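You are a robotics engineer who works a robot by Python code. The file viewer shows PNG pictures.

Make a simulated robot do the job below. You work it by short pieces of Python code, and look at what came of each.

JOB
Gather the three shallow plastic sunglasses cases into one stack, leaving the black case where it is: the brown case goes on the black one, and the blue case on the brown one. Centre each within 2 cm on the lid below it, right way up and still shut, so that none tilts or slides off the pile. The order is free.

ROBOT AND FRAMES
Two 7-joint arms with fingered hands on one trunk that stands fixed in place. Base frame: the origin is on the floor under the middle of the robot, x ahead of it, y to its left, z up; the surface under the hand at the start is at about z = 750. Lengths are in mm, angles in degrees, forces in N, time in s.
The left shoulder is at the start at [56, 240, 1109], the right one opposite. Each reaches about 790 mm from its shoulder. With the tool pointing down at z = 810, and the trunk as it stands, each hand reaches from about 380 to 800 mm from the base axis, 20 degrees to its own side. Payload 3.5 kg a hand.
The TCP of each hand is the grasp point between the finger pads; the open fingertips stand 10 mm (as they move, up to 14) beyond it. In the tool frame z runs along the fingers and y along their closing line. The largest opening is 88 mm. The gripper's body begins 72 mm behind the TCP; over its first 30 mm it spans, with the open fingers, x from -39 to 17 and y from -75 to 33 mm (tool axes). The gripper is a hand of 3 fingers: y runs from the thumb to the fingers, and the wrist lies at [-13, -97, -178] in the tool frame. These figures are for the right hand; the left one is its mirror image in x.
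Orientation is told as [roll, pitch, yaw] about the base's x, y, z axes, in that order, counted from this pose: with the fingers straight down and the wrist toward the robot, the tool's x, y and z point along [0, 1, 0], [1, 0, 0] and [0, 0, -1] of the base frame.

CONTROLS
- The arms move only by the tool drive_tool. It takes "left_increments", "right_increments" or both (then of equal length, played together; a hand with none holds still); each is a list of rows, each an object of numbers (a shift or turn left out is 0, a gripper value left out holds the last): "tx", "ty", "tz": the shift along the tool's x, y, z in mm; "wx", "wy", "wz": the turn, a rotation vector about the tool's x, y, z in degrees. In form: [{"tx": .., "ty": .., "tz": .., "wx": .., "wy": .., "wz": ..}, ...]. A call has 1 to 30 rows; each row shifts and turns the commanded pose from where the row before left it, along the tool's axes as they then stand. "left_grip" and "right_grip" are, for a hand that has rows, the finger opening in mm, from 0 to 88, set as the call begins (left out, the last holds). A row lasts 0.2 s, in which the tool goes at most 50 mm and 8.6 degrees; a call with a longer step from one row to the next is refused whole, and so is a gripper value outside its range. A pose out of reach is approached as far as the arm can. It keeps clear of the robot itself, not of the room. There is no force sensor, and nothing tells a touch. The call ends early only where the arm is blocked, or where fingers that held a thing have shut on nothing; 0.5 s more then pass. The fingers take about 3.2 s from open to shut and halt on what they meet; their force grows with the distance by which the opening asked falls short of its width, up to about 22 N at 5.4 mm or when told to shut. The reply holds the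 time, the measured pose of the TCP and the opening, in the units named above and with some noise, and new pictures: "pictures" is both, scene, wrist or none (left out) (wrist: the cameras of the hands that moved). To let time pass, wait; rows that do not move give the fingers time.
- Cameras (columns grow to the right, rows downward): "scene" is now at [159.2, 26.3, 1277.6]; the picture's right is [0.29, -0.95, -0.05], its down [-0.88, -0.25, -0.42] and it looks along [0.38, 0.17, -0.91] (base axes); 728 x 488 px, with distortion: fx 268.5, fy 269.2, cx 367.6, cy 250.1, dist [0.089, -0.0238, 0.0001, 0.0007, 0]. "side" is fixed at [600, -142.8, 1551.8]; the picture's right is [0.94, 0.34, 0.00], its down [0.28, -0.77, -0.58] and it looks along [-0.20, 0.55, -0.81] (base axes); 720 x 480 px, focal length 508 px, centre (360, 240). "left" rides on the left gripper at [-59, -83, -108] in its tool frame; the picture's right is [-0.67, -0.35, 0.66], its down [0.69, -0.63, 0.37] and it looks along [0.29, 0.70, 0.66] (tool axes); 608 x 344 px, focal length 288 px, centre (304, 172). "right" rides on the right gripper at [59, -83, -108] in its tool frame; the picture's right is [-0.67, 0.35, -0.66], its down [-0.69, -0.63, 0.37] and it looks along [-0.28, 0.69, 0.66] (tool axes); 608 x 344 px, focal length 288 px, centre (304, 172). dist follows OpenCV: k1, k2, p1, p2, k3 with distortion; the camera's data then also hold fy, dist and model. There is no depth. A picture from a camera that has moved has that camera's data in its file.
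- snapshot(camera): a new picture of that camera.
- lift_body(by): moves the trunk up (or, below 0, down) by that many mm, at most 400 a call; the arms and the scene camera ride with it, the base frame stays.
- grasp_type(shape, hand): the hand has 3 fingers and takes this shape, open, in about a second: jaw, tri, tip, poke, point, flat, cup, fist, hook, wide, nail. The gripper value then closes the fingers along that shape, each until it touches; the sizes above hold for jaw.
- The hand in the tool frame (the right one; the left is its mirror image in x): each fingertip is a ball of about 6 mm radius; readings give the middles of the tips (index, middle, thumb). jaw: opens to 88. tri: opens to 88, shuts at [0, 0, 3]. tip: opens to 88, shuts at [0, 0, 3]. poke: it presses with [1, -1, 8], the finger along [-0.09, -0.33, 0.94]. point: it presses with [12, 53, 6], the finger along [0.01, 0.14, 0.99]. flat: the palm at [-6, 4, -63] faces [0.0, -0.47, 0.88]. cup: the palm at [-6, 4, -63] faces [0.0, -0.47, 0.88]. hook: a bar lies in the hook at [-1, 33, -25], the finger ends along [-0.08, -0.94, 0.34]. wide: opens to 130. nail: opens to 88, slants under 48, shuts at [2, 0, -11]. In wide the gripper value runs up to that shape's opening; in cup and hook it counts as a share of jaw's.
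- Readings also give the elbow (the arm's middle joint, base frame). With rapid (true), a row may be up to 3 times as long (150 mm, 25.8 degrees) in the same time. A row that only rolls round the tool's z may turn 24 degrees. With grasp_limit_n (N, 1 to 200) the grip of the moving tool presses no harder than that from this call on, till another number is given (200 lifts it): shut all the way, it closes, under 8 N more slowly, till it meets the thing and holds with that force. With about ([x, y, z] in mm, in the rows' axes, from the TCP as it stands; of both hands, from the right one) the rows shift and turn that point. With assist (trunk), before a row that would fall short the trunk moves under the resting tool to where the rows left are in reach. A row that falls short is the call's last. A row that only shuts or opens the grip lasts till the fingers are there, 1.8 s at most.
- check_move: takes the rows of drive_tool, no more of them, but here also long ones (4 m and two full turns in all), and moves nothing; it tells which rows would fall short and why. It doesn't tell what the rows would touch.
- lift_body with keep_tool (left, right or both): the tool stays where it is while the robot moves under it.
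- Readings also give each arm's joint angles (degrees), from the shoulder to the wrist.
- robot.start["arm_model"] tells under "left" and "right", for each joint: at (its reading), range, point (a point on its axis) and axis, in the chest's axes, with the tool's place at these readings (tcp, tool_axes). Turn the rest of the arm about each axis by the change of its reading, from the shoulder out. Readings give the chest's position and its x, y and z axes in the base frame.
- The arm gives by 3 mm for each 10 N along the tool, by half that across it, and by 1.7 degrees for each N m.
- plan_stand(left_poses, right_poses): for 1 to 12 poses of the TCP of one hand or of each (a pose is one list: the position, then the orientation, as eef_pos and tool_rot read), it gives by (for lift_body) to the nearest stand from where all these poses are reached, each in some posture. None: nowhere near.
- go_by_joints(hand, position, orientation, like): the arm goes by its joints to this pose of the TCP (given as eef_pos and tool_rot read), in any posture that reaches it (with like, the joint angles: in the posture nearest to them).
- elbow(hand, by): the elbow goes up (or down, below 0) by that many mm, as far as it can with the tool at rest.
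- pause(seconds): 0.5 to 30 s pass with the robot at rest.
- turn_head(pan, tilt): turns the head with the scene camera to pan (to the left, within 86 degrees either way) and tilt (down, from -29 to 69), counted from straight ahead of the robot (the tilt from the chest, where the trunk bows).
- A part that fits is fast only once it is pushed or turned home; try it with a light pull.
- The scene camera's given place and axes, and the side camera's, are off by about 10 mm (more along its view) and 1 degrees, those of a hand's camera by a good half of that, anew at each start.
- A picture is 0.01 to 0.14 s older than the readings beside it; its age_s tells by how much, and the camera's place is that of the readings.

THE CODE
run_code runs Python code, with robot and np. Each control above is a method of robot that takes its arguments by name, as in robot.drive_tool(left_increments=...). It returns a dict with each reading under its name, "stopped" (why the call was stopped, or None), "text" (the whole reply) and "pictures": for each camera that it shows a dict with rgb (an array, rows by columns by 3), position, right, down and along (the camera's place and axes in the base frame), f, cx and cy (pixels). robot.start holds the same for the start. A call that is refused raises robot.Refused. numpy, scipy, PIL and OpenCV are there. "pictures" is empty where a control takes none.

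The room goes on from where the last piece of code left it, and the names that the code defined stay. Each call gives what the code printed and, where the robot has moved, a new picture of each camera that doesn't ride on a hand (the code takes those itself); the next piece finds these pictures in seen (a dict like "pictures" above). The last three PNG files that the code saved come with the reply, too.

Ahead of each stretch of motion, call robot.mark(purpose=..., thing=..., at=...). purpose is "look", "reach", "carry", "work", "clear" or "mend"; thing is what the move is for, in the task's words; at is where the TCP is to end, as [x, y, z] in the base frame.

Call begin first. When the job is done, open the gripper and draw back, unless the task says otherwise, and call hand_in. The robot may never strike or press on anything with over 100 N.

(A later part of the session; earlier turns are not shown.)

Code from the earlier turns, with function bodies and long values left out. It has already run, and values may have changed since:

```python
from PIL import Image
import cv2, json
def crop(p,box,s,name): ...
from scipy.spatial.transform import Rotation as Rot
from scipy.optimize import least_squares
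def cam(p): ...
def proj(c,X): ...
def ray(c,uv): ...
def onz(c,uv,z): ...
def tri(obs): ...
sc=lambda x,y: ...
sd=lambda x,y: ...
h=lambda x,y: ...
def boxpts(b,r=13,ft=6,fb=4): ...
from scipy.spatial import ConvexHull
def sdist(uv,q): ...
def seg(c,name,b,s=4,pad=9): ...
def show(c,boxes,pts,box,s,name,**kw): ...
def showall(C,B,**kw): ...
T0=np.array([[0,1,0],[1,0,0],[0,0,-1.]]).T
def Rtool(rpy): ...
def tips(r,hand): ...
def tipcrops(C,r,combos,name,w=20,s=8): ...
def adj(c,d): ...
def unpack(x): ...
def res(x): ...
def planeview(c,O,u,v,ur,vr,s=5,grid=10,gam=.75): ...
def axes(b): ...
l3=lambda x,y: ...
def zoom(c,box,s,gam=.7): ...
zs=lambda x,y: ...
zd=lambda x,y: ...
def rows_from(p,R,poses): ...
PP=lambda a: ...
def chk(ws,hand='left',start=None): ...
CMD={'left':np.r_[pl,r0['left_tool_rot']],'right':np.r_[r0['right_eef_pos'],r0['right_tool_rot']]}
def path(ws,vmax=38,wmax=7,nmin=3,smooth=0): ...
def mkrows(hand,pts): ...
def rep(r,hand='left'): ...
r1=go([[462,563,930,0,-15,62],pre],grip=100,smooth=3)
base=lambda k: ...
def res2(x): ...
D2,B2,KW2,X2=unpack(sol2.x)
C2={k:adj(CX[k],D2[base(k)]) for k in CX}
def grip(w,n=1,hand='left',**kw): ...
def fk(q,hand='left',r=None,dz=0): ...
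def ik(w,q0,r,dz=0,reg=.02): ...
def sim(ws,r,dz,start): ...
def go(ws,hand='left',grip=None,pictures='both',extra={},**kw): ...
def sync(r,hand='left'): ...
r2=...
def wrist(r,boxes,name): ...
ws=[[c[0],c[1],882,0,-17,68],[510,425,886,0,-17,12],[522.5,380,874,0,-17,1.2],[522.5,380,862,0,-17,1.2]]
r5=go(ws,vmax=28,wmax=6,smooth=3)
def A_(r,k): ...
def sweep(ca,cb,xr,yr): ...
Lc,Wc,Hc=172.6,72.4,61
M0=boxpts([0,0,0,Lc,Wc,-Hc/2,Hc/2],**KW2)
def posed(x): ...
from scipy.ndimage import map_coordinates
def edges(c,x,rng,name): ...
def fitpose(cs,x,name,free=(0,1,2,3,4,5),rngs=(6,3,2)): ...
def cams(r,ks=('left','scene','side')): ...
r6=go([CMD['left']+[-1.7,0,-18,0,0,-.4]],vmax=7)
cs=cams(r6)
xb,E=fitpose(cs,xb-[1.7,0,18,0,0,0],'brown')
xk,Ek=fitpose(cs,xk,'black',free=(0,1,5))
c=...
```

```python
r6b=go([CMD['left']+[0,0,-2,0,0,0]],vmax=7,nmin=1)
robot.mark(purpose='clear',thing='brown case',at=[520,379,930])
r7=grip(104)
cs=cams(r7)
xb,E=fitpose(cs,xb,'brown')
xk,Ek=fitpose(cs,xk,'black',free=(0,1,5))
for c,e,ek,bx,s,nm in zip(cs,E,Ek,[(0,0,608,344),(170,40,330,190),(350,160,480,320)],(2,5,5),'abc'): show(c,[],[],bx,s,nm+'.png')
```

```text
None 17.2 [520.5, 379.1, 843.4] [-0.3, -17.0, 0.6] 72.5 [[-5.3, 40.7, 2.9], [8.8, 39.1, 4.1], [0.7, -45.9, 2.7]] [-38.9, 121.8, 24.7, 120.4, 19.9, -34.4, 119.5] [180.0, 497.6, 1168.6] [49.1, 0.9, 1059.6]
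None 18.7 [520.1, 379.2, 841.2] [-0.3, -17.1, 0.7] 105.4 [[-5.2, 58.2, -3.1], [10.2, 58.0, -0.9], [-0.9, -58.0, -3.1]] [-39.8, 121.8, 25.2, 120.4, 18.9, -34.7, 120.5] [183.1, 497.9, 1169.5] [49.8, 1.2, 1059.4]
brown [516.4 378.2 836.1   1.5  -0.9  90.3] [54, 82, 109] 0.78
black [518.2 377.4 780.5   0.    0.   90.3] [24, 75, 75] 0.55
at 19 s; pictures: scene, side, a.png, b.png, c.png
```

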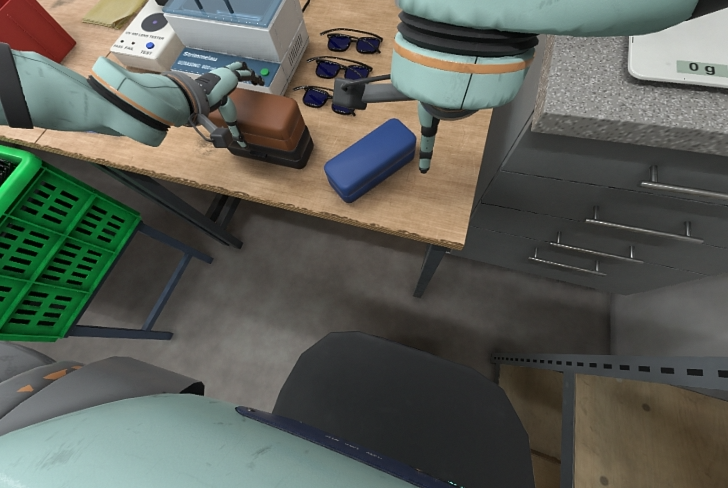

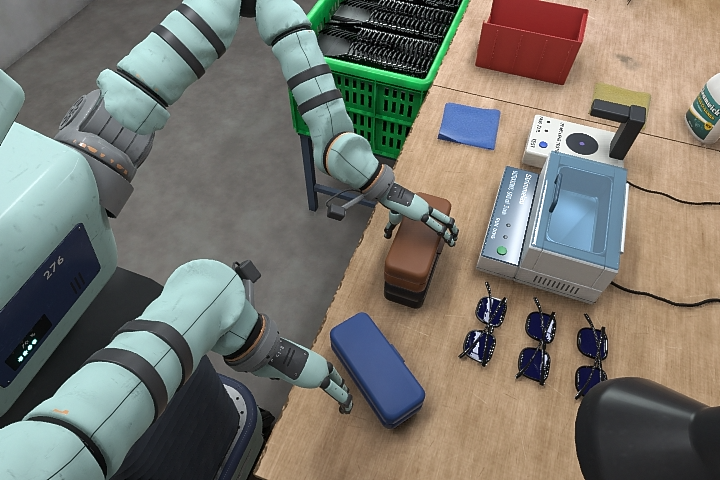

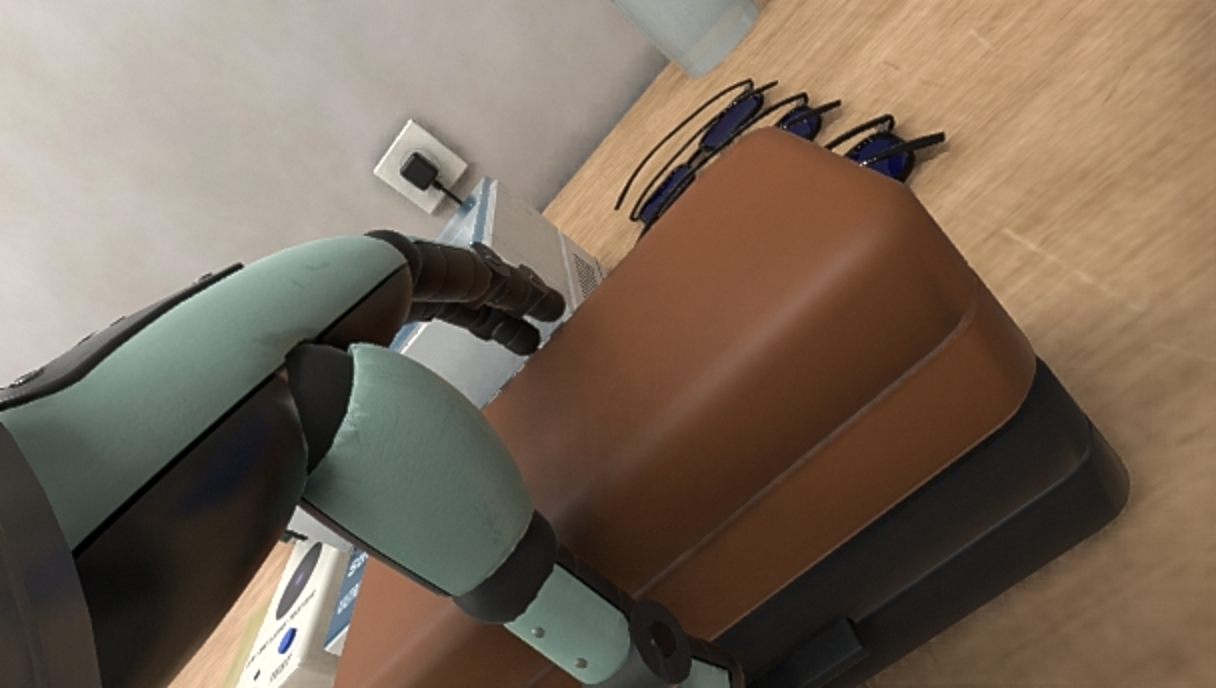

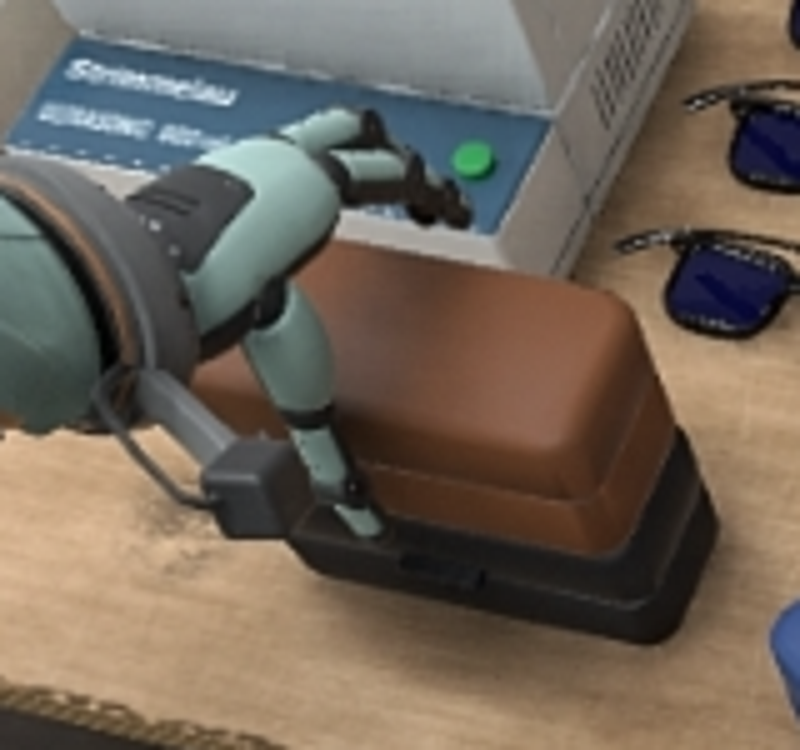

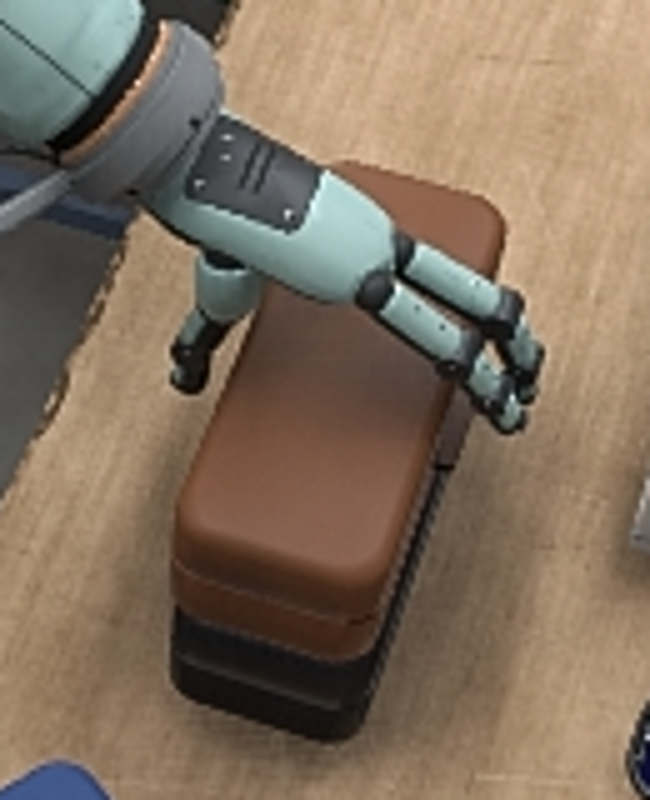

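```python
print('counter',tri([(C2['scene'],np.array((510,152.))),(cs[1],np.array((532,113.)))]))
def chk2(lw,rw=None):
    a={'left_increments':mkrows('left',lw)}
    if rw is not None:
        rw=list(rw)+[rw[-1]]*(len(lw)-len(rw)); a['right_increments']=mkrows('right',rw)
    t=robot.check_move(**a)['text']; print([l for l in t.split('\n') if 'fingertips' not in l])
print(CMD)
rt=[450,-150,1040,0,0,0]
up=[519,380,925,0,-17,0]
chk2([up,[519,156,900,0,-17,54.3],[519,156,787,0,-17,54.3]],[rt])
for w in ([480,380,950,0,-17,0],[450,340,950,0,-17,0],[500,380,1000,0,-17,0],[470,300,980,0,-17,0]):
    print(w); chk2([up,w,[519,156,900,0,-17,54.3],[519,156,787,0,-17,54.3]],[rt])
chk2([up,[519,156,900,0,14,-125.7],[519,156,787,0,14,-125.7]])
sim([up,[500,380,960,0,-17,0],[480,300,960,0,-17,10],[519,156,900,0,-17,54.3]],r7,0,CMD['left'])
```

```text
counter (array([618.9, -97.2, 841.4]), [array([-0.7, -0.5]), array([0.8, 0.5])])
{'left': array([520.8, 380. , 842. ,   0. , -17. ,   0.8]), 'right': array([466. ,  44.5, 929.1,   0. ,   0.2,   0. ])}
['left hand would fall short: row 2, 3 (row 2: joint 1, 2 at its end (1 is at the shoulder); short by 83.0 mm and 21.0 degrees; the last pose is in reach with the trunk moved by 50.0 mm; with assist the robot looks for a place from which the rows are in reach)']
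[480, 380, 950, 0, -17, 0]
['left hand would fall short: row 3, 4 (row 3: joint 1, 2 at its end (1 is at the shoulder); short by 80.0 mm and 19.0 degrees; the last pose is in reach with the trunk moved by 50.0 mm; with assist the robot looks for a place from which the rows are in reach)']
[450, 340, 950, 0, -17, 0]
['left hand would fall short: row 3, 4 (row 3: joint 1, 2 at its end (1 is at the shoulder); short by 77.0 mm and 21.0 degrees; the last pose is in reach with the trunk moved by 50.0 mm; with assist the robot looks for a place from which the rows are in reach)']
[500, 380, 1000, 0, -17, 0]
['left hand would fall short: row 3, 4 (row 3: joint 1, 2 at its end (1 is at the shoulder); short by 83.0 mm and 19.0 degrees; the last pose is in reach with the trunk moved by 50.0 mm; with assist the robot looks for a place from which the rows are in reach)']
[470, 300, 980, 0, -17, 0]
['left hand would fall short: row 3, 4 (row 3: joint 2 at its end (1 is at the shoulder); short by 72.0 mm and 23.0 degrees; the last pose is in reach with the trunk moved by 50.0 mm; with assist the robot looks for a place from which the rows are in reach)']
['left hand would fall short: row 2, 3 (row 2: joint 1, 2 at its end (1 is at the shoulder); short by 39.0 mm and 22.0 degrees; another posture of the arm reaches the last pose; with assist the robot looks for a place from which the rows are in reach)']
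[519. 380. 925.   0. -17.   0.] [-16.3 106.3  24.6 122.9  62.9 -44.   75.2] 0.0 elbow [ 129.1  527.4 1131.8] wrist [ 374.4  392.7 1066.7]
[500. 380. 960.   0. -17.   0.] [-16.9  98.1  36.1 125.9  75.7 -56.2  66.7] 0.0 elbow [ 106.8  536.8 1102. ] wrist [ 355.4  392.7 1101.8]
[480. 300. 960.   0. -17.  10.] [-17.1 118.3  35.1 138.1  69.2 -70.7 111.9] 0.0 elbow [ 160.5  499.6 1185. ] wrist [ 335.3  287.4 1101.7]
[519.  156.  900.    0.  -17.   54.3] [ -66.   147.    84.8  123.8   94.  -109.4  167.1] 76.9 elbow [ 298.2  414.4 1156.3] wrist [ 388.   154.1 1074.4]
at 19 s; pictures: scene, side
```

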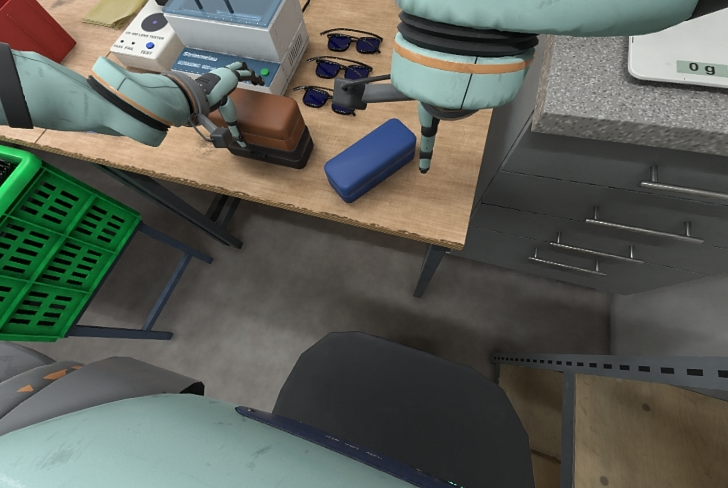

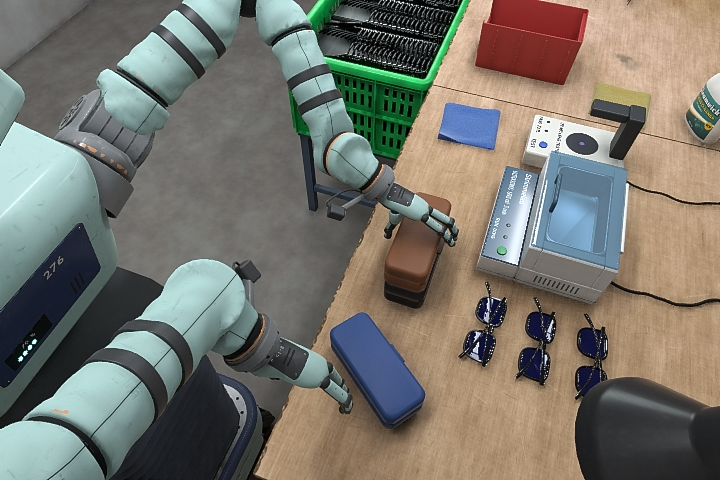

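```python
LA=[[521,159,860,0,-17,54.3],[521,159,786,0,-17,54.3],[521,159,930,0,-17,54.3],[521,379,900,0,-17,0]]
print(robot.plan_stand(left_poses=LA)['text'], robot.plan_stand(left_poses=LA,right_poses=[rt]*4)['text'])
print(robot.plan_stand(right_poses=[[521,379,900,0,-17,54]])['text'])
qa=np.array(r7['left_joint angles'])
for t in np.linspace(0,1,8): qa,e=ik(CMD['left']*(1-t)+np.array([520,380,935,0,-17,0])*t,qa,r7)
print(qa)
for q0 in ([60,30,-60,105,90,-150,150],[40,8,-31,105,35,-150,140],[90,37,-90,105,110,-120,170],[80,37,-80,105,-60,130,0]):
    qb,e=ik([521,159,870,0,-17,54.3],np.array(q0,float),r7); print('to',qb,round(e,1),fk(qb,r=r7)[2][3])
    qc,e=ik(LA[1],qb,r7); print('   grasp',qc,round(e,1),fk(qc,r=r7)[2][3])
    for t in np.linspace(0,1,7):
        p,R,pts=fk(qa+(qb-qa)*t,r=r7); print('     ',p,Rot.from_matrix(R@T0.T).as_euler('xyz',degrees=True))
```

```text
by: None by: None
by: None
[-16.3 105.7  26.8 122.5  66.4 -45.7  72.8]
to [ 150.6   16.9 -147.   111.3  115.6  -70.9  172. ] 3.8 [ 326.4  137.9 1266.8]
   grasp [ 137.3   12.8 -147.   102.4  113.8  -71.   172. ] 20.1 [ 366.6  132.3 1200.7]
      [520. 380. 935.] [  0. -17.   0.]
      [518.6 349.  876.6] [-28.5  -2.6  20.6]
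      [520.8 208.7 834.8] [-46.3  20.4  18.5]
      [473.4  47.5 821.1] [-48.7  39.3   7.8]
      [400.2 -24.2 790.1] [-24.2  46.1  16.3]
      [409.6  33.7 763.3] [ 4.2 24.9 37.1]
      [521.9 158.3 870.9] [  1.  -16.3  54.1]
to [  46.7   -5.8  -16.7  111.5   16.1 -164.   119.7] 0.0 [263.1 167.6 807.3]
   grasp [  39.     1.4  -24.6  106.4   15.6 -152.3  126.4] 0.0 [236.7 210.  784. ]
      [520. 380. 935.] [  0. -17.   0.]
      [511.6 469.4 906.5] [ -0.5 -19.5  19.5]
      [502.5 500.3 849.4] [ -2.5 -17.8  36. ]
      [506.9 467.9 792.9] [ -2.9 -13.8  47.3]
      [522.4 384.7 767.9] [ -1.5 -11.1  53.1]
      [533.8 273.2 793.2] [  0.1 -11.8  54.8]
      [521. 159. 870.] [ -0.  -17.   54.3]
to [ 150.6   16.9 -147.   111.3  115.6  -70.9  172. ] 3.8 [ 326.4  137.9 1266.8]
   grasp [ 137.3   12.8 -147.   102.4  113.8  -71.   172. ] 20.1 [ 366.6  132.3 1200.7]
      [520. 380. 935.] [  0. -17.   0.]
      [518.6 349.  876.6] [-28.5  -2.6  20.6]
      [520.8 208.7 834.8] [-46.3  20.4  18.5]
      [473.4  47.5 821.1] [-48.7  39.3   7.8]
      [400.2 -24.2 790.1] [-24.2  46.1  16.3]
      [409.6  33.7 763.3] [ 4.2 24.9 37.1]
      [521.9 158.3 870.9] [  1.  -16.3  54.1]
to [ 136.3   33.3 -128.5  112.9 -130.4  100.9  -57.4] 0.0 [ 370.3  229.1 1228.5]
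   grasp [ 124.8   26.7 -130.6  107.4 -136.4   99.2  -49.3] 0.0 [ 398.   211.3 1163.1]
      [520. 380. 935.] [  0. -17.   0.]
      [563.3 347.1 955.1] [ 23.  -35.8 -35.9]
      [570.8 217.9 961.5] [ 60.9 -31.2 -89.7]
      [504.2  53.7 945.6] [  82.5    0.2 -135.3]
      [400.2 -25.8 872.6] [ 71.3  39.9 174.1]
      [395.9  38.3 794. ] [13.7 35.9 89.7]
      [521. 159. 870.] [ -0.  -17.   54.3]
at 19 s; pictures: scene, side
```

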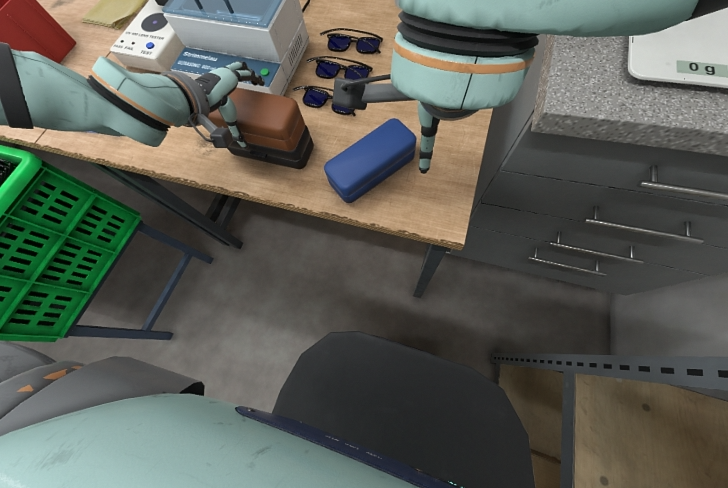

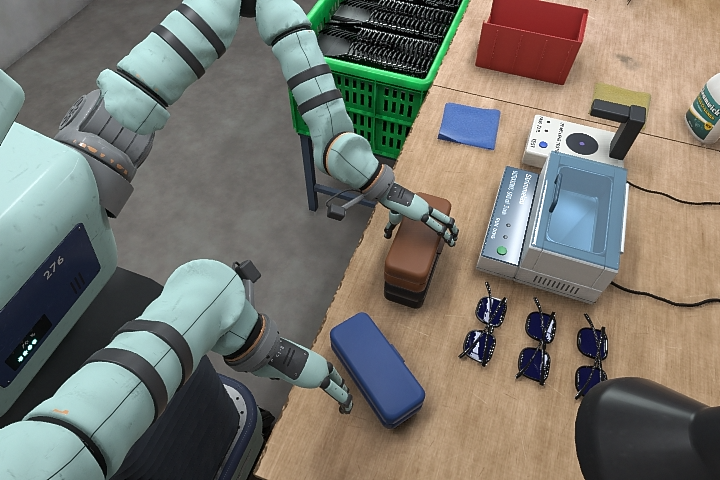

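```python
preB=[519,156,862,0,15,-125.7]; gB=[519,156,787,0,15,-125.7]
tail=[preB,gB,[519,156,935,0,15,-120],[519,379,935,0,15,0],[519,379,900,0,15,0]]
for q0 in ([66,43,-48,85,126,-111,-44],[85,50,-75,85,135,-90,-55],[104,49,-112,81,155,-67,-77]):
    qb,e=ik(preB,np.array(q0,float),r7); print('to',qb,round(e,1),fk(qb,r=r7)[2][3])
    for t in np.linspace(0,1,7):
        p,R,pts=fk(qa+(qb-qa)*t,r=r7); print('     ',p,Rot.from_matrix(R@T0.T).as_euler('xyz',degrees=True))
import itertools,time
t0=time.time()
for w in ([520,370,960,0,15,-20],[520,370,960,0,0,-60],[490,370,960,0,0,-60],[480,340,950,0,-17,-60],[480,340,950,0,-17,-100],[520,370,1000,0,0,-90],[500,300,950,0,-17,-90],[470,380,980,0,15,-30],[520,380,940,0,-17,-60]):
    print(w); chk2([[520,380,905,0,-17,0],w]+tail)
print(time.time()-t0)
```

```text
to [  78.3   51.9  -49.3   91.5  138.8 -116.   -32. ] 0.0 [ 361.8  391.7 1008.1]
      [520. 380. 935.] [  0. -17.   0.]
      [512.3 427.5 908.1] [ 5.  -9.7 -0.6]
      [506.7 422.7 868.3] [  5.5   0.3 -10.1]
      [509.  375.3 836.7] [  2.7   8.4 -29.9]
      [514.8 304.2 825.9] [ -0.6  11.9 -58. ]
      [519.  227.3 836.3] [ -1.1  12.8 -90.8]
      [519. 156. 862.] [   0.    15.  -125.7]
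to [ 93.8  59.  -74.2  92.  142.8 -95.4 -46.4] 0.0 [ 363.3  398.4 1078.3]
      [520. 380. 935.] [  0. -17.   0.]
      [513.7 415.9 901.8] [ 4.3 -9.2 -3.4]
      [512.3 400.  860.8] [  4.2  -0.3 -15.5]
      [516.7 345.2 831.8] [  1.8   6.2 -36.6]
      [520.8 273.7 824. ] [  0.    9.1 -64.3]
      [520.7 206.4 835.7] [  0.2  11.3 -94.9]
      [519. 156. 862.] [   0.    15.  -125.7]
to [ 119.    57.9 -112.1   91.9  157.2  -73.   -68. ] 0.0 [ 362.3  366.5 1170.4]
      [520. 380. 935.] [  0. -17.   0.]
      [511.2 399.1 886.3] [ 1.1 -7.9 -6.1]
      [510.6 356.5 838.2] [ -1.8  -0.4 -22.5]
      [511.5 279.8 811.5] [ -4.8   2.7 -47.2]
      [507.2 206.1 808.5] [ -4.5   3.9 -75.6]
      [505.  162.3 823.9] [  -1.8    7.6 -102.9]
      [519. 156. 862.] [  -0.    15.  -125.7]
[520, 370, 960, 0, 15, -20]
['left hand would fall short: row 3, 4, 5, 6 (row 3: joint 1, 2 at its end (1 is at the shoulder); short by 73.0 mm and 32.0 degrees; another posture of the arm reaches the last pose; with assist the robot looks for a place from which the rows are in reach)']
[520, 370, 960, 0, 0, -60]
['left hand would fall short: row 3, 4, 5, 6 (row 3: joint 1, 2 at its end (1 is at the shoulder); short by 73.0 mm and 21.0 degrees; another posture of the arm reaches the last pose; with assist the robot looks for a place from which the rows are in reach)']
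[490, 370, 960, 0, 0, -60]
['left hand would fall short: row 3, 4, 5, 6 (row 3: joint 1, 2 at its end (1 is at the shoulder); short by 66.0 mm and 19.0 degrees; another posture of the arm reaches the last pose; with assist the robot looks for a place from which the rows are in reach)']
[480, 340, 950, 0, -17, -60]
['every row is in reach']
[480, 340, 950, 0, -17, -100]
['every row is in reach']
[520, 370, 1000, 0, 0, -90]
['left hand would fall short: row 3, 4, 5, 6, 7 (row 3: joint 1, 2 at its end (1 is at the shoulder); short by 97.0 mm and 15.0 degrees; another posture of the arm reaches the last pose; with assist the robot looks for a place from which the rows are in reach)']
[500, 300, 950, 0, -17, -90]
['every row is in reach']
[470, 380, 980, 0, 15, -30]
['left hand would fall short: row 3, 4, 5, 6 (row 3: joint 1, 2 at its end (1 is at the shoulder); short by 68.0 mm and 25.0 degrees; another posture of the arm reaches the last pose; with assist the robot looks for a place from which the rows are in reach)']
[520, 380, 940, 0, -17, -60]
['every row is in reach']
3.329505681991577
at 19 s; pictures: scene, side
```

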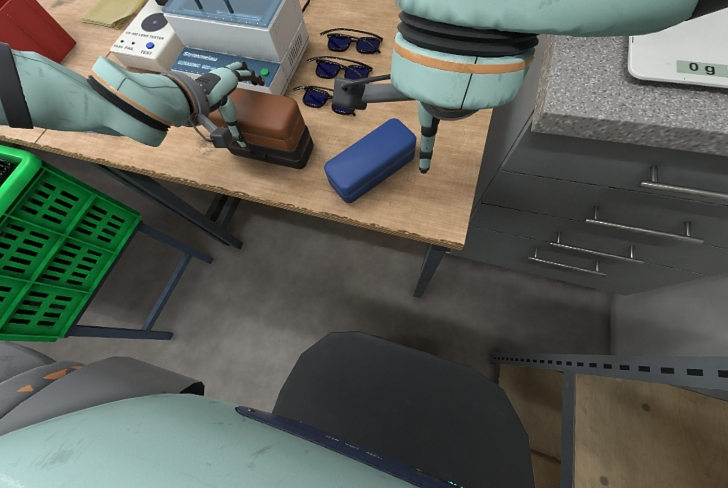

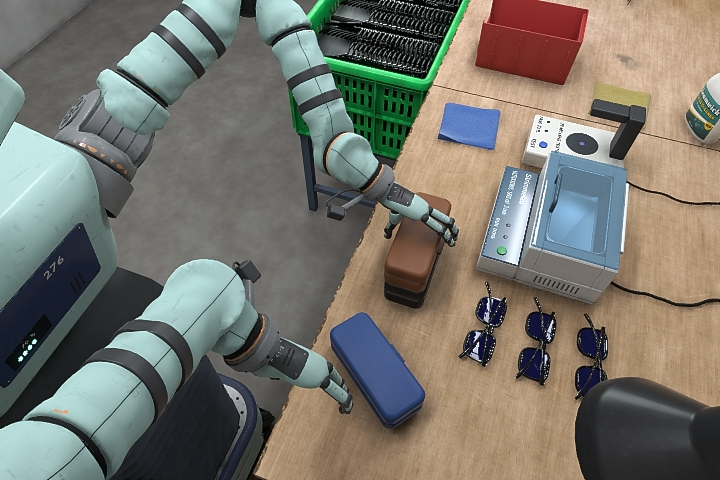

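```python
c=CMD['left'].copy()
ws=[[c[0],c[1],925,0,-17,0],[510,345,945,0,-17,-68],[516,205,930,0,3,-110],preB]
pts=path([c]+ws,vmax=36,wmax=7.5,smooth=3); print(len(pts)); print(pts)
chk2(list(pts)+tail[1:])
robot.mark(purpose='reach',thing='blue case',at=gB[:3])
r8=go(ws,vmax=36,wmax=7.5,smooth=3)
cs=cams(r8)
xu,Eu=fitpose(cs,[518.7,156,780.5,0,0,-35.7],'blue',free=(0,1,5))
xu1,_=fitpose(cs[:1],xu,'blue',free=(0,1,5))
xb,E=fitpose(cs[1:],[517,378,837.5,0,0,90],'brown',free=(0,1,5))
show(cs[0],[posed(xu)],[Eu[0]],(0,0,608,344),2,'a.png')
```

```text
22
[[ 520.8  380.   853.5    0.   -17.     0.7]
 [ 520.8  380.   876.4    0.   -17.     0.5]
 [ 520.1  377.8  908.3    0.   -17.    -4.2]
 [ 519.   374.1  921.1    0.   -17.   -11.3]
 [ 517.9  370.5  927.6    0.   -17.   -18.5]
 [ 516.7  366.8  931.8    0.   -17.   -25.7]
 [ 515.6  363.1  934.7    0.   -17.   -32.8]
 [ 514.5  359.   936.7    0.   -16.9  -40. ]
 [ 513.5  353.5  938.4    0.   -16.6  -47.2]
 [ 512.8  346.3  939.6    0.   -16.   -54.3]
 [ 512.2  337.1  940.5    0.   -15.1  -61.4]
 [ 511.9  325.8  940.8    0.   -13.8  -68.5]
 [ 511.9  311.9  940.4    0.   -12.1  -75.5]
 [ 512.3  295.2  939.4    0.    -9.8  -82.3]
 [ 513.   275.4  937.5    0.    -7.1  -88.9]
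 [ 513.9  253.9  934.5    0.    -3.9  -95.3]
 [ 514.9  232.7  929.4    0.    -0.7 -101.7]
 [ 515.8  212.   921.5    0.     2.7 -108. ]
 [ 516.8  192.3  907.7    0.     6.5 -114.2]
 [ 517.9  173.8  886.7    0.    10.6 -120. ]
 [ 518.6  161.9  870.2    0.    13.5 -123.8]
 [ 519.   156.   862.     0.    15.  -125.7]]
['every row is in reach']
None 23.5 [519.0, 155.6, 861.9] [0.0, 15.1, -126.2] 103.5 [[-4.8, 57.8, -2.0], [10.2, 58.0, -0.9], [-1.2, -58.9, -2.3]] [77.2, 51.4, -47.4, 92.7, 138.8, -117.9, -30.2] [360.4, 391.5, 1003.7] [50.3, 0.9, 1061.1]
blue [520.1 154.8 780.5   0.    0.  -36. ] [88, 102, 82] 1.03
blue [520.1 154.6 780.5   0.    0.  -36.2] [87] 0.13
brown [516.7 379.5 837.5   0.    0.   90.3] [137, 49] 1.49
at 23 s; pictures: scene, side, a.png
```

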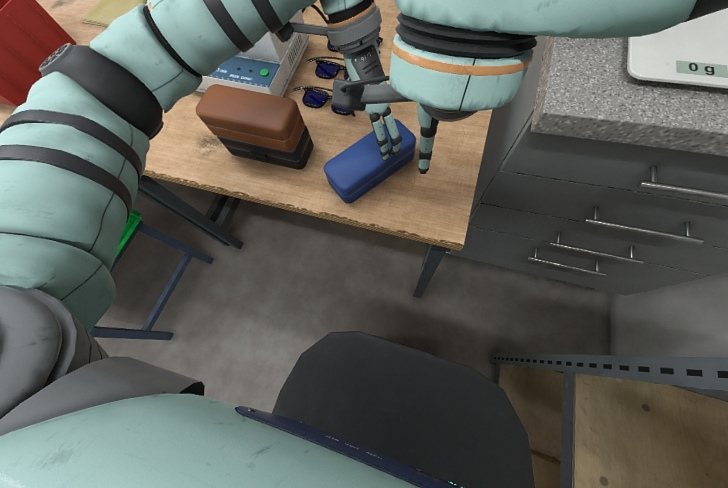

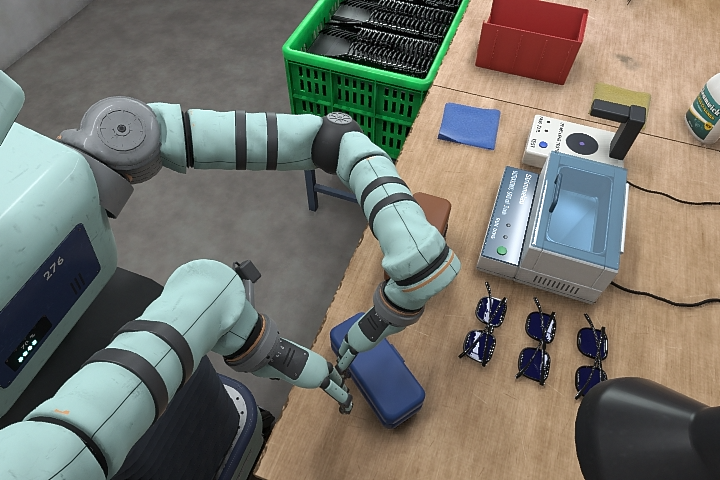

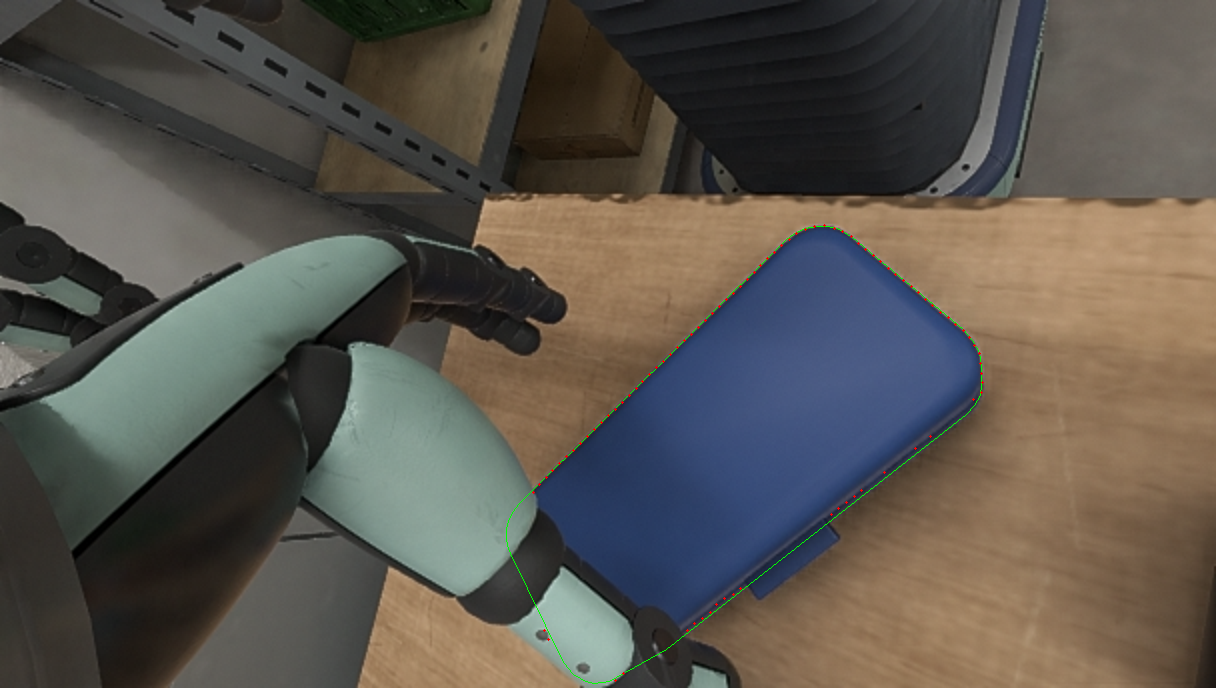

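```python
sync(r8)
gB=[519.7,155,787,0,15,-126]
r9=go([gB],vmax=20)
if r9['stopped'] is None and np.linalg.norm(np.array(r9['left_eef_pos'])-gB[:3])<3:
    r10=grip(60,grasp_limit_n=14)
    show(A_(r10,'left'),[posed(xu)],[],(0,0,608,344),2,'b.png')
    Image.fromarray(zoom(cams(r10,['side'])[0],(320,290,450,440),6)).save('c.png')
show(A_(r9,'left'),[posed(xu)],[],(0,0,608,344),2,'a.png')
```

```text
None 25.2 [517.3, 154.8, 787.4] [-0.1, 14.8, -125.6] 103.5 [[-4.8, 57.8, -2.0], [10.2, 58.0, -0.9], [-1.2, -58.9, -2.3]] [68.6, 46.9, -46.8, 90.3, 127.2, -112.5, -36.9] [348.7, 385.3, 957.9] [50.3, 0.9, 1061.0]
None 26.5 [517.4, 155.1, 788.0] [0.0, 14.7, -125.7] 75.6 [[-4.4, 42.0, 3.1], [9.7, 43.2, 3.0], [0.3, -47.0, 2.0]] [68.7, 46.9, -46.8, 90.2, 127.4, -112.6, -36.9] [348.7, 385.3, 957.9] [49.9, 1.0, 1061.1]
at 26 s; pictures: scene, side, b.png, c.png, a.png
```

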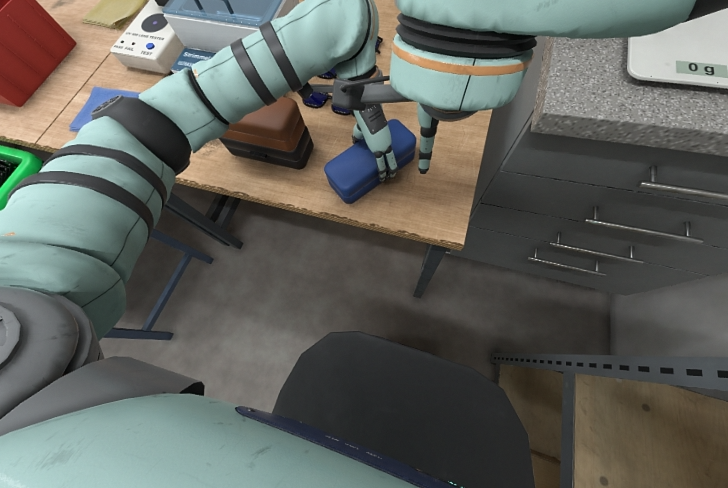

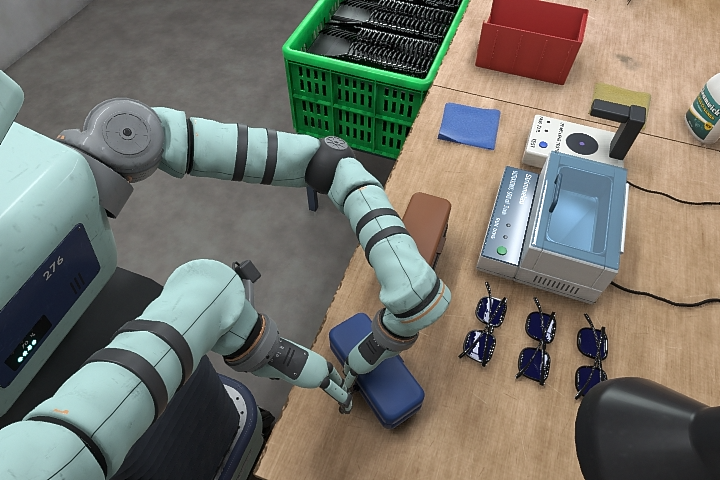

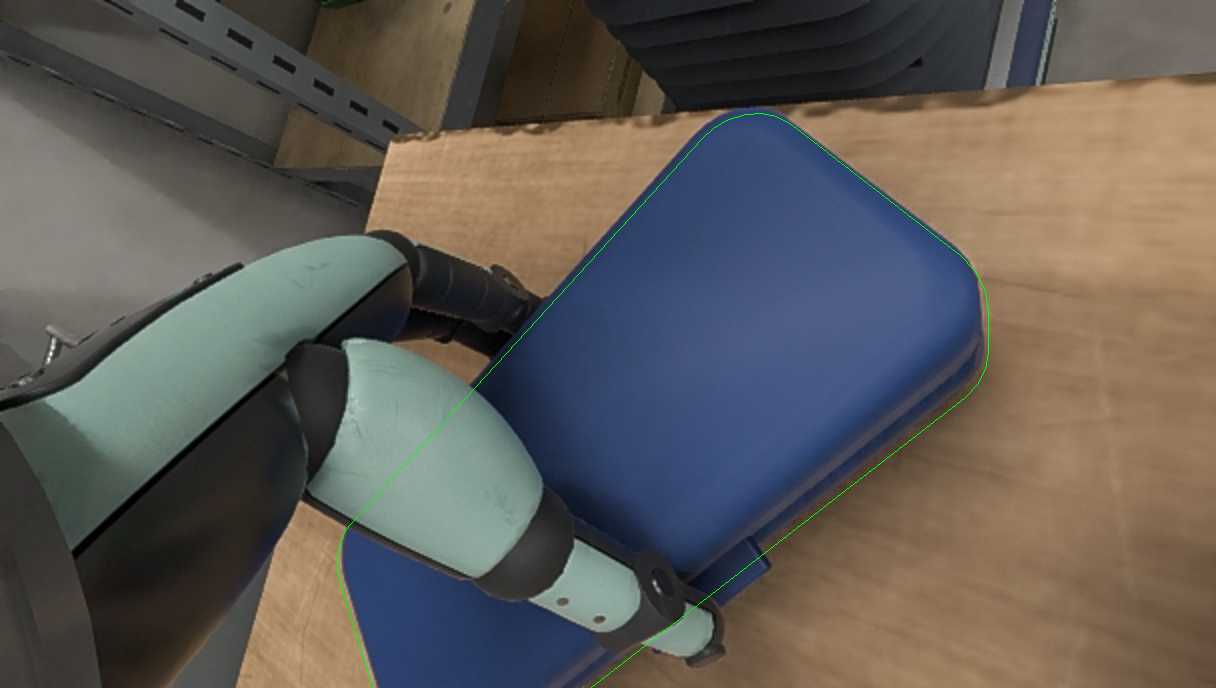

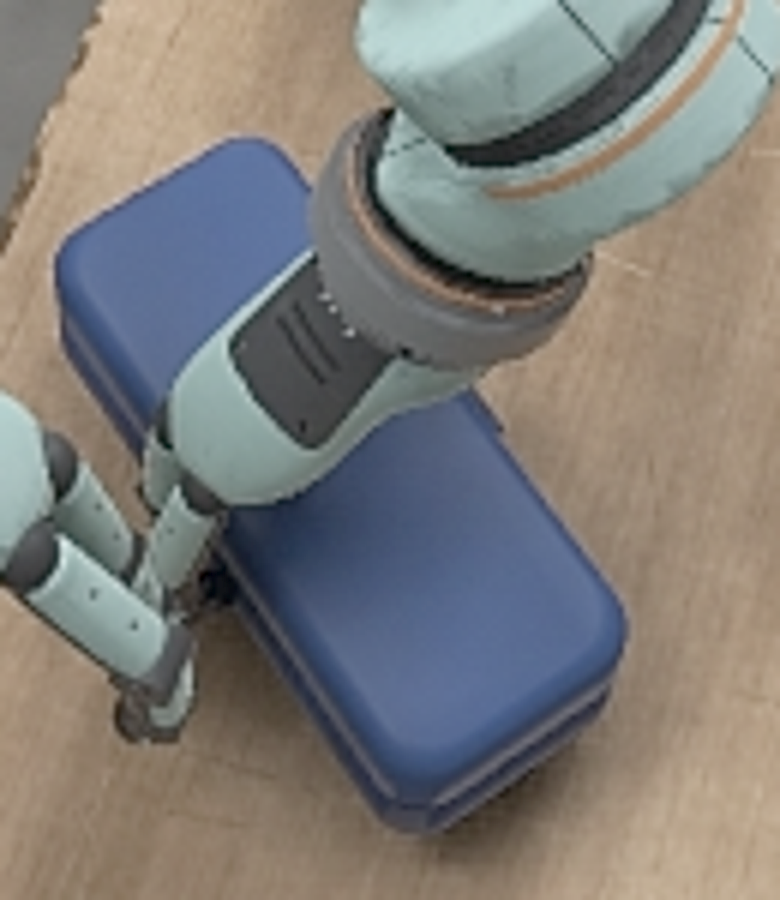

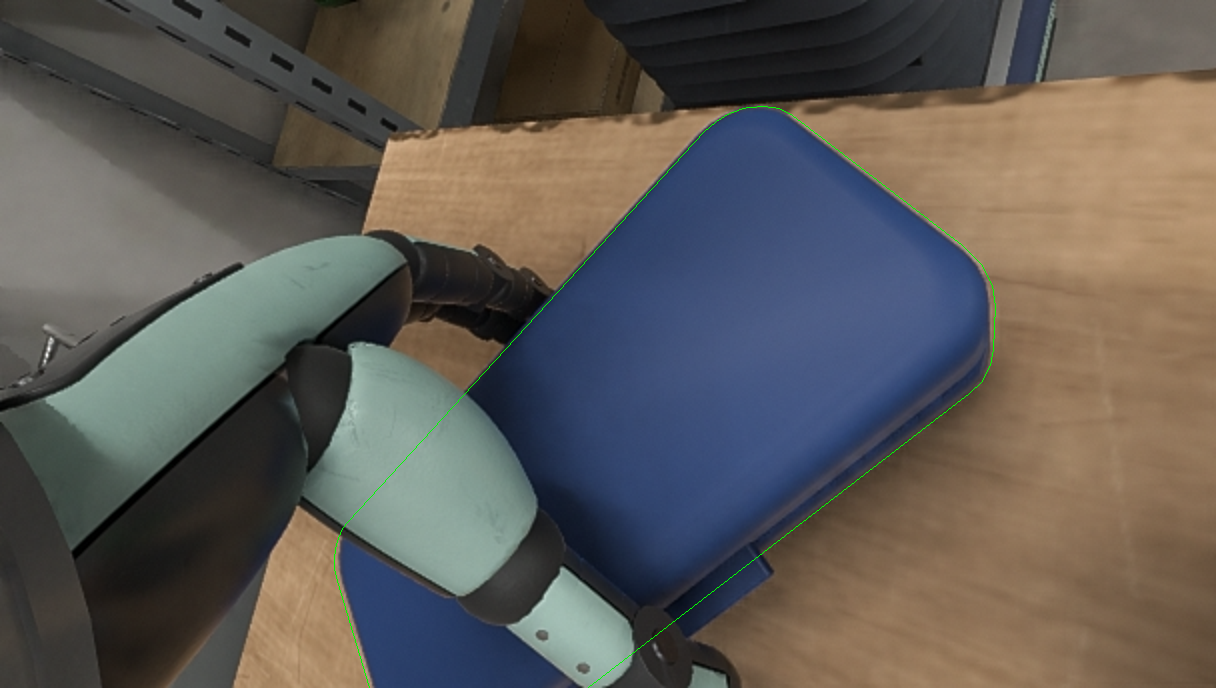

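```python
xu10,_=fitpose(cams(r10,['left']),xu,'blue',free=(0,1,5))
def inhand(r,x): return Rtool(r['left_tool_rot']).T@(x[:3]-r['left_eef_pos'])
print(inhand(r10,xu10))
sync(r10)
robot.mark(purpose='carry',thing='blue case',at=[518,378,902])
r11=go([CMD['left']+[0,0,30,0,0,0]],vmax=14)
xu11,_=fitpose(cams(r11,['left']),xu10+[0,0,30,0,0,0],'blue',free=(0,1,2,5)); print(inhand(r11,xu11))
show(A_(r11,'left'),[posed(xu11)],[],(0,0,608,344),2,'a.png')
Image.fromarray(zoom(cams(r11,['side'])[0],(320,290,450,440),6)).save('c.png')
```

```text
blue [518.3 153.4 780.5   0.    0.  -35.7] [73] 0.17
[1.7 2.7 7. ]
None 28.4 [516.5, 154.0, 816.2] [-0.1, 14.8, -125.7] 80.4 [[-4.4, 42.0, 3.1], [9.7, 43.2, 3.0], [0.3, -47.0, 2.0]] [72.0, 48.9, -47.4, 91.9, 131.6, -114.0, -34.0] [352.6, 392.5, 976.9] [50.4, 1.0, 1061.0]
blue [519.9 152.7 807.7   0.    0.  -36.4] [92] 0.13
[3.5 1.3 8.4]
at 28 s; pictures: scene, side, a.png, c.png
```

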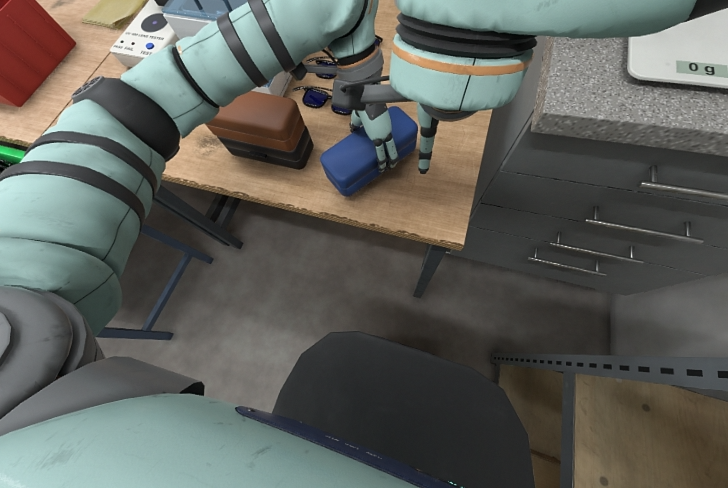

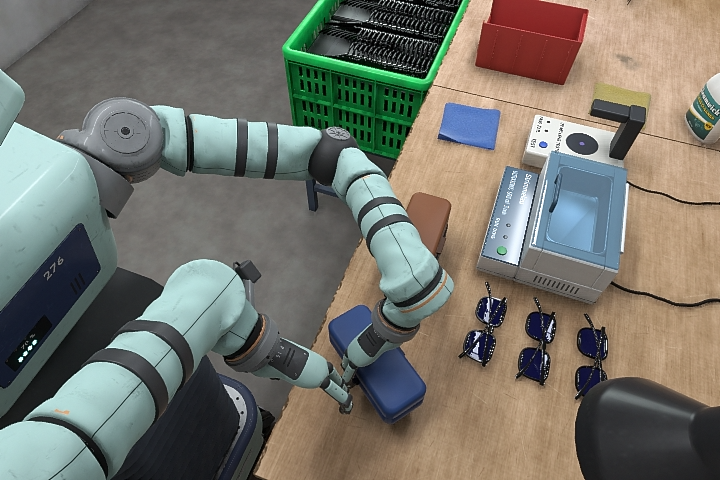

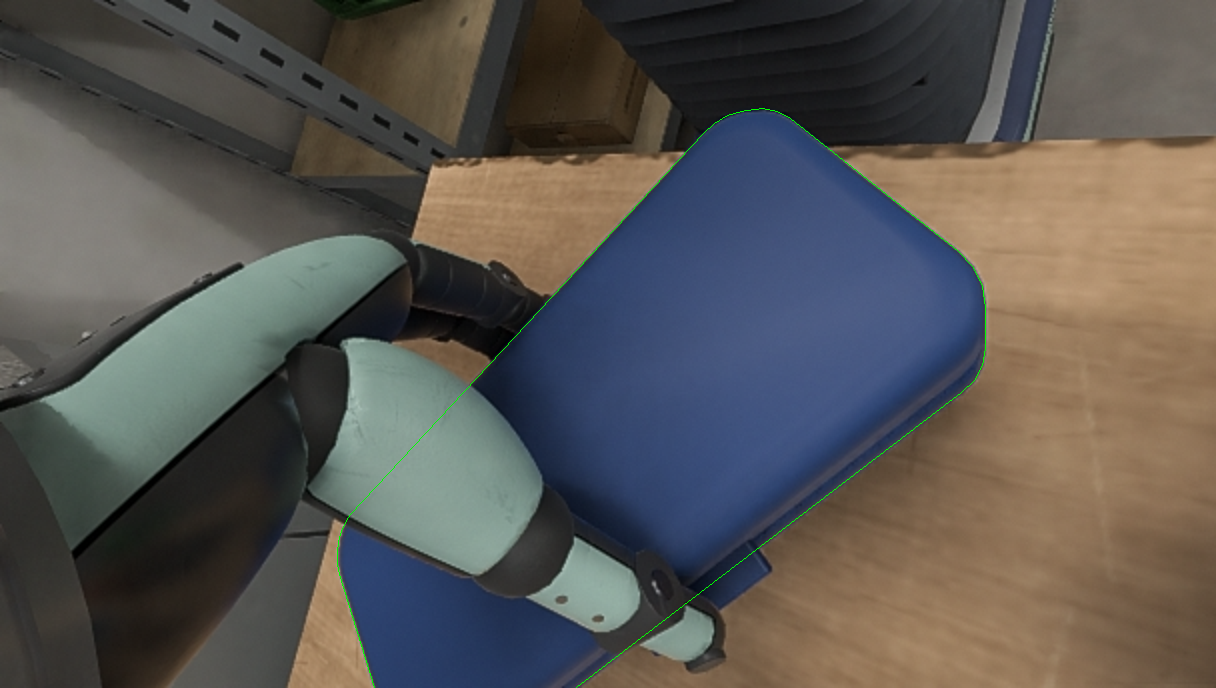

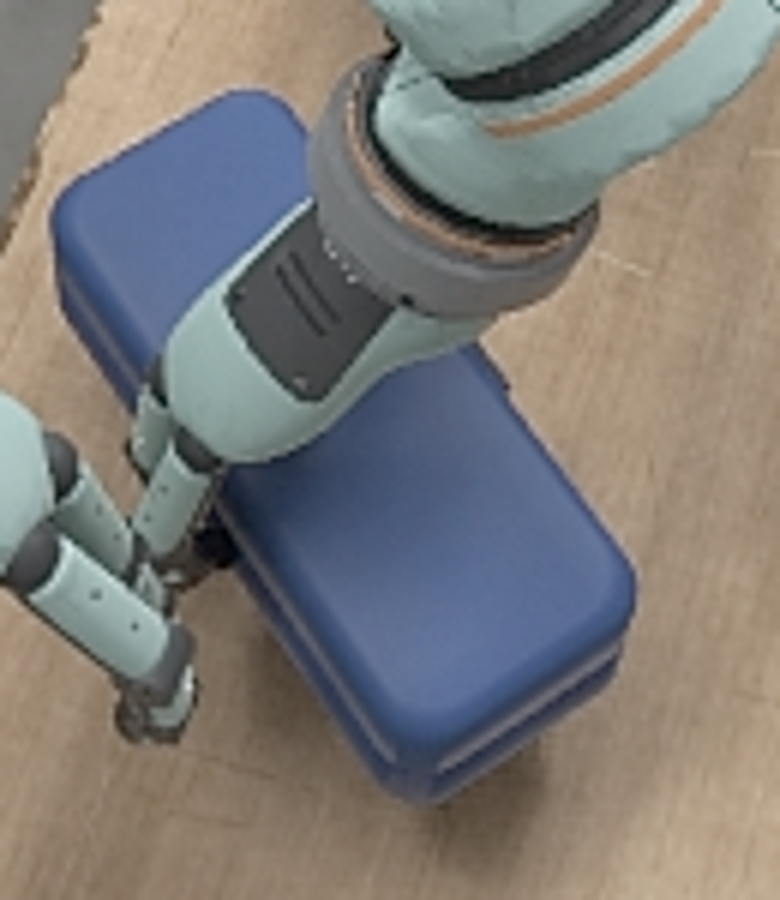

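```python
c=CMD['left'].copy()
ws=[[517.5,168,945,0,14.8,-112],[517.5,330,945,0,14.8,-18],[517.5,376.5,932,0,14.8,.5],[517.5,376.5,917,0,14.8,.5]]
pts=path([c]+ws,vmax=28,wmax=7,smooth=3); print(len(pts)); print(pts)
r12=go(ws,vmax=28,wmax=7,smooth=3)
cs=cams(r12)
x0=np.r_[np.array(r12['left_eef_pos'])+Rtool(r12['left_tool_rot'])@[2.5,2,8],0,0,90.3]
xu,Eu=fitpose(cs,x0,'blue',free=(0,1,2,5)); print(inhand(r12,xu))
xb,E=fitpose(cs,[517,378,837,0,0,90],'brown',free=(0,1,5))
for c,e,ek,bx,s,nm in zip(cs,E,Eu,[(0,0,608,344),(150,10,330,190),(350,140,480,320)],(2,5,5),'abc'): show(c,[posed(xb),posed(xu)],[e,ek],bx,s,nm+'.png')
```

```text
22
[[ 517.4  156.   827.2    0.    14.7 -124.7]
 [ 517.4  157.9  845.5    0.    14.7 -122.7]
 [ 517.4  160.8  873.1    0.    14.7 -119.7]
 [ 517.5  166.7  899.8    0.    14.8 -114.9]
 [ 517.5  177.   919.5    0.    14.8 -108. ]
 [ 517.5  188.   930.1    0.    14.8 -101.1]
 [ 517.5  199.4  936.4    0.    14.8  -94.2]
 [ 517.5  211.   940.5    0.    14.8  -87.3]
 [ 517.5  222.7  943.2    0.    14.8  -80.3]
 [ 517.5  234.5  944.5    0.    14.8  -73.4]
 [ 517.5  246.4  945.     0.    14.8  -66.5]
 [ 517.5  258.4  945.     0.    14.8  -59.6]
 [ 517.5  270.4  944.9    0.    14.8  -52.6]
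 [ 517.5  282.6  944.7    0.    14.8  -45.7]
 [ 517.5  294.9  944.4    0.    14.8  -38.8]
 [ 517.5  307.4  943.9    0.    14.8  -31.9]
 [ 517.5  320.1  943.1    0.    14.8  -25. ]
 [ 517.5  333.4  941.9    0.    14.8  -18. ]
 [ 517.5  347.7  939.8    0.    14.8  -11.1]
 [ 517.5  364.7  934.7    0.    14.8   -4.2]
 [ 517.5  375.9  926.2    0.    14.8    0.2]
 [ 517.5  376.5  917.     0.    14.8    0.5]]
None 33.2 [519.0, 375.1, 916.0] [-0.1, 14.7, 0.3] 80.9 [[-4.4, 42.0, 3.1], [9.1, 43.3, 3.7], [0.3, -47.0, 2.0]] [71.1, 94.9, -50.5, 107.7, 111.8, -84.5, 59.3] [210.5, 518.0, 1110.7] [50.8, 1.3, 1060.2]
blue [515.7 372.7 909.1   0.    0.   91.8] [56, 128, 87] 1.04
[-2.3 -1.4  7.5]
brown [515.  376.8 837.    0.    0.   91.3] [24, 85, 47] 0.84
at 33 s; pictures: scene, side, a.png, b.png, c.png
```

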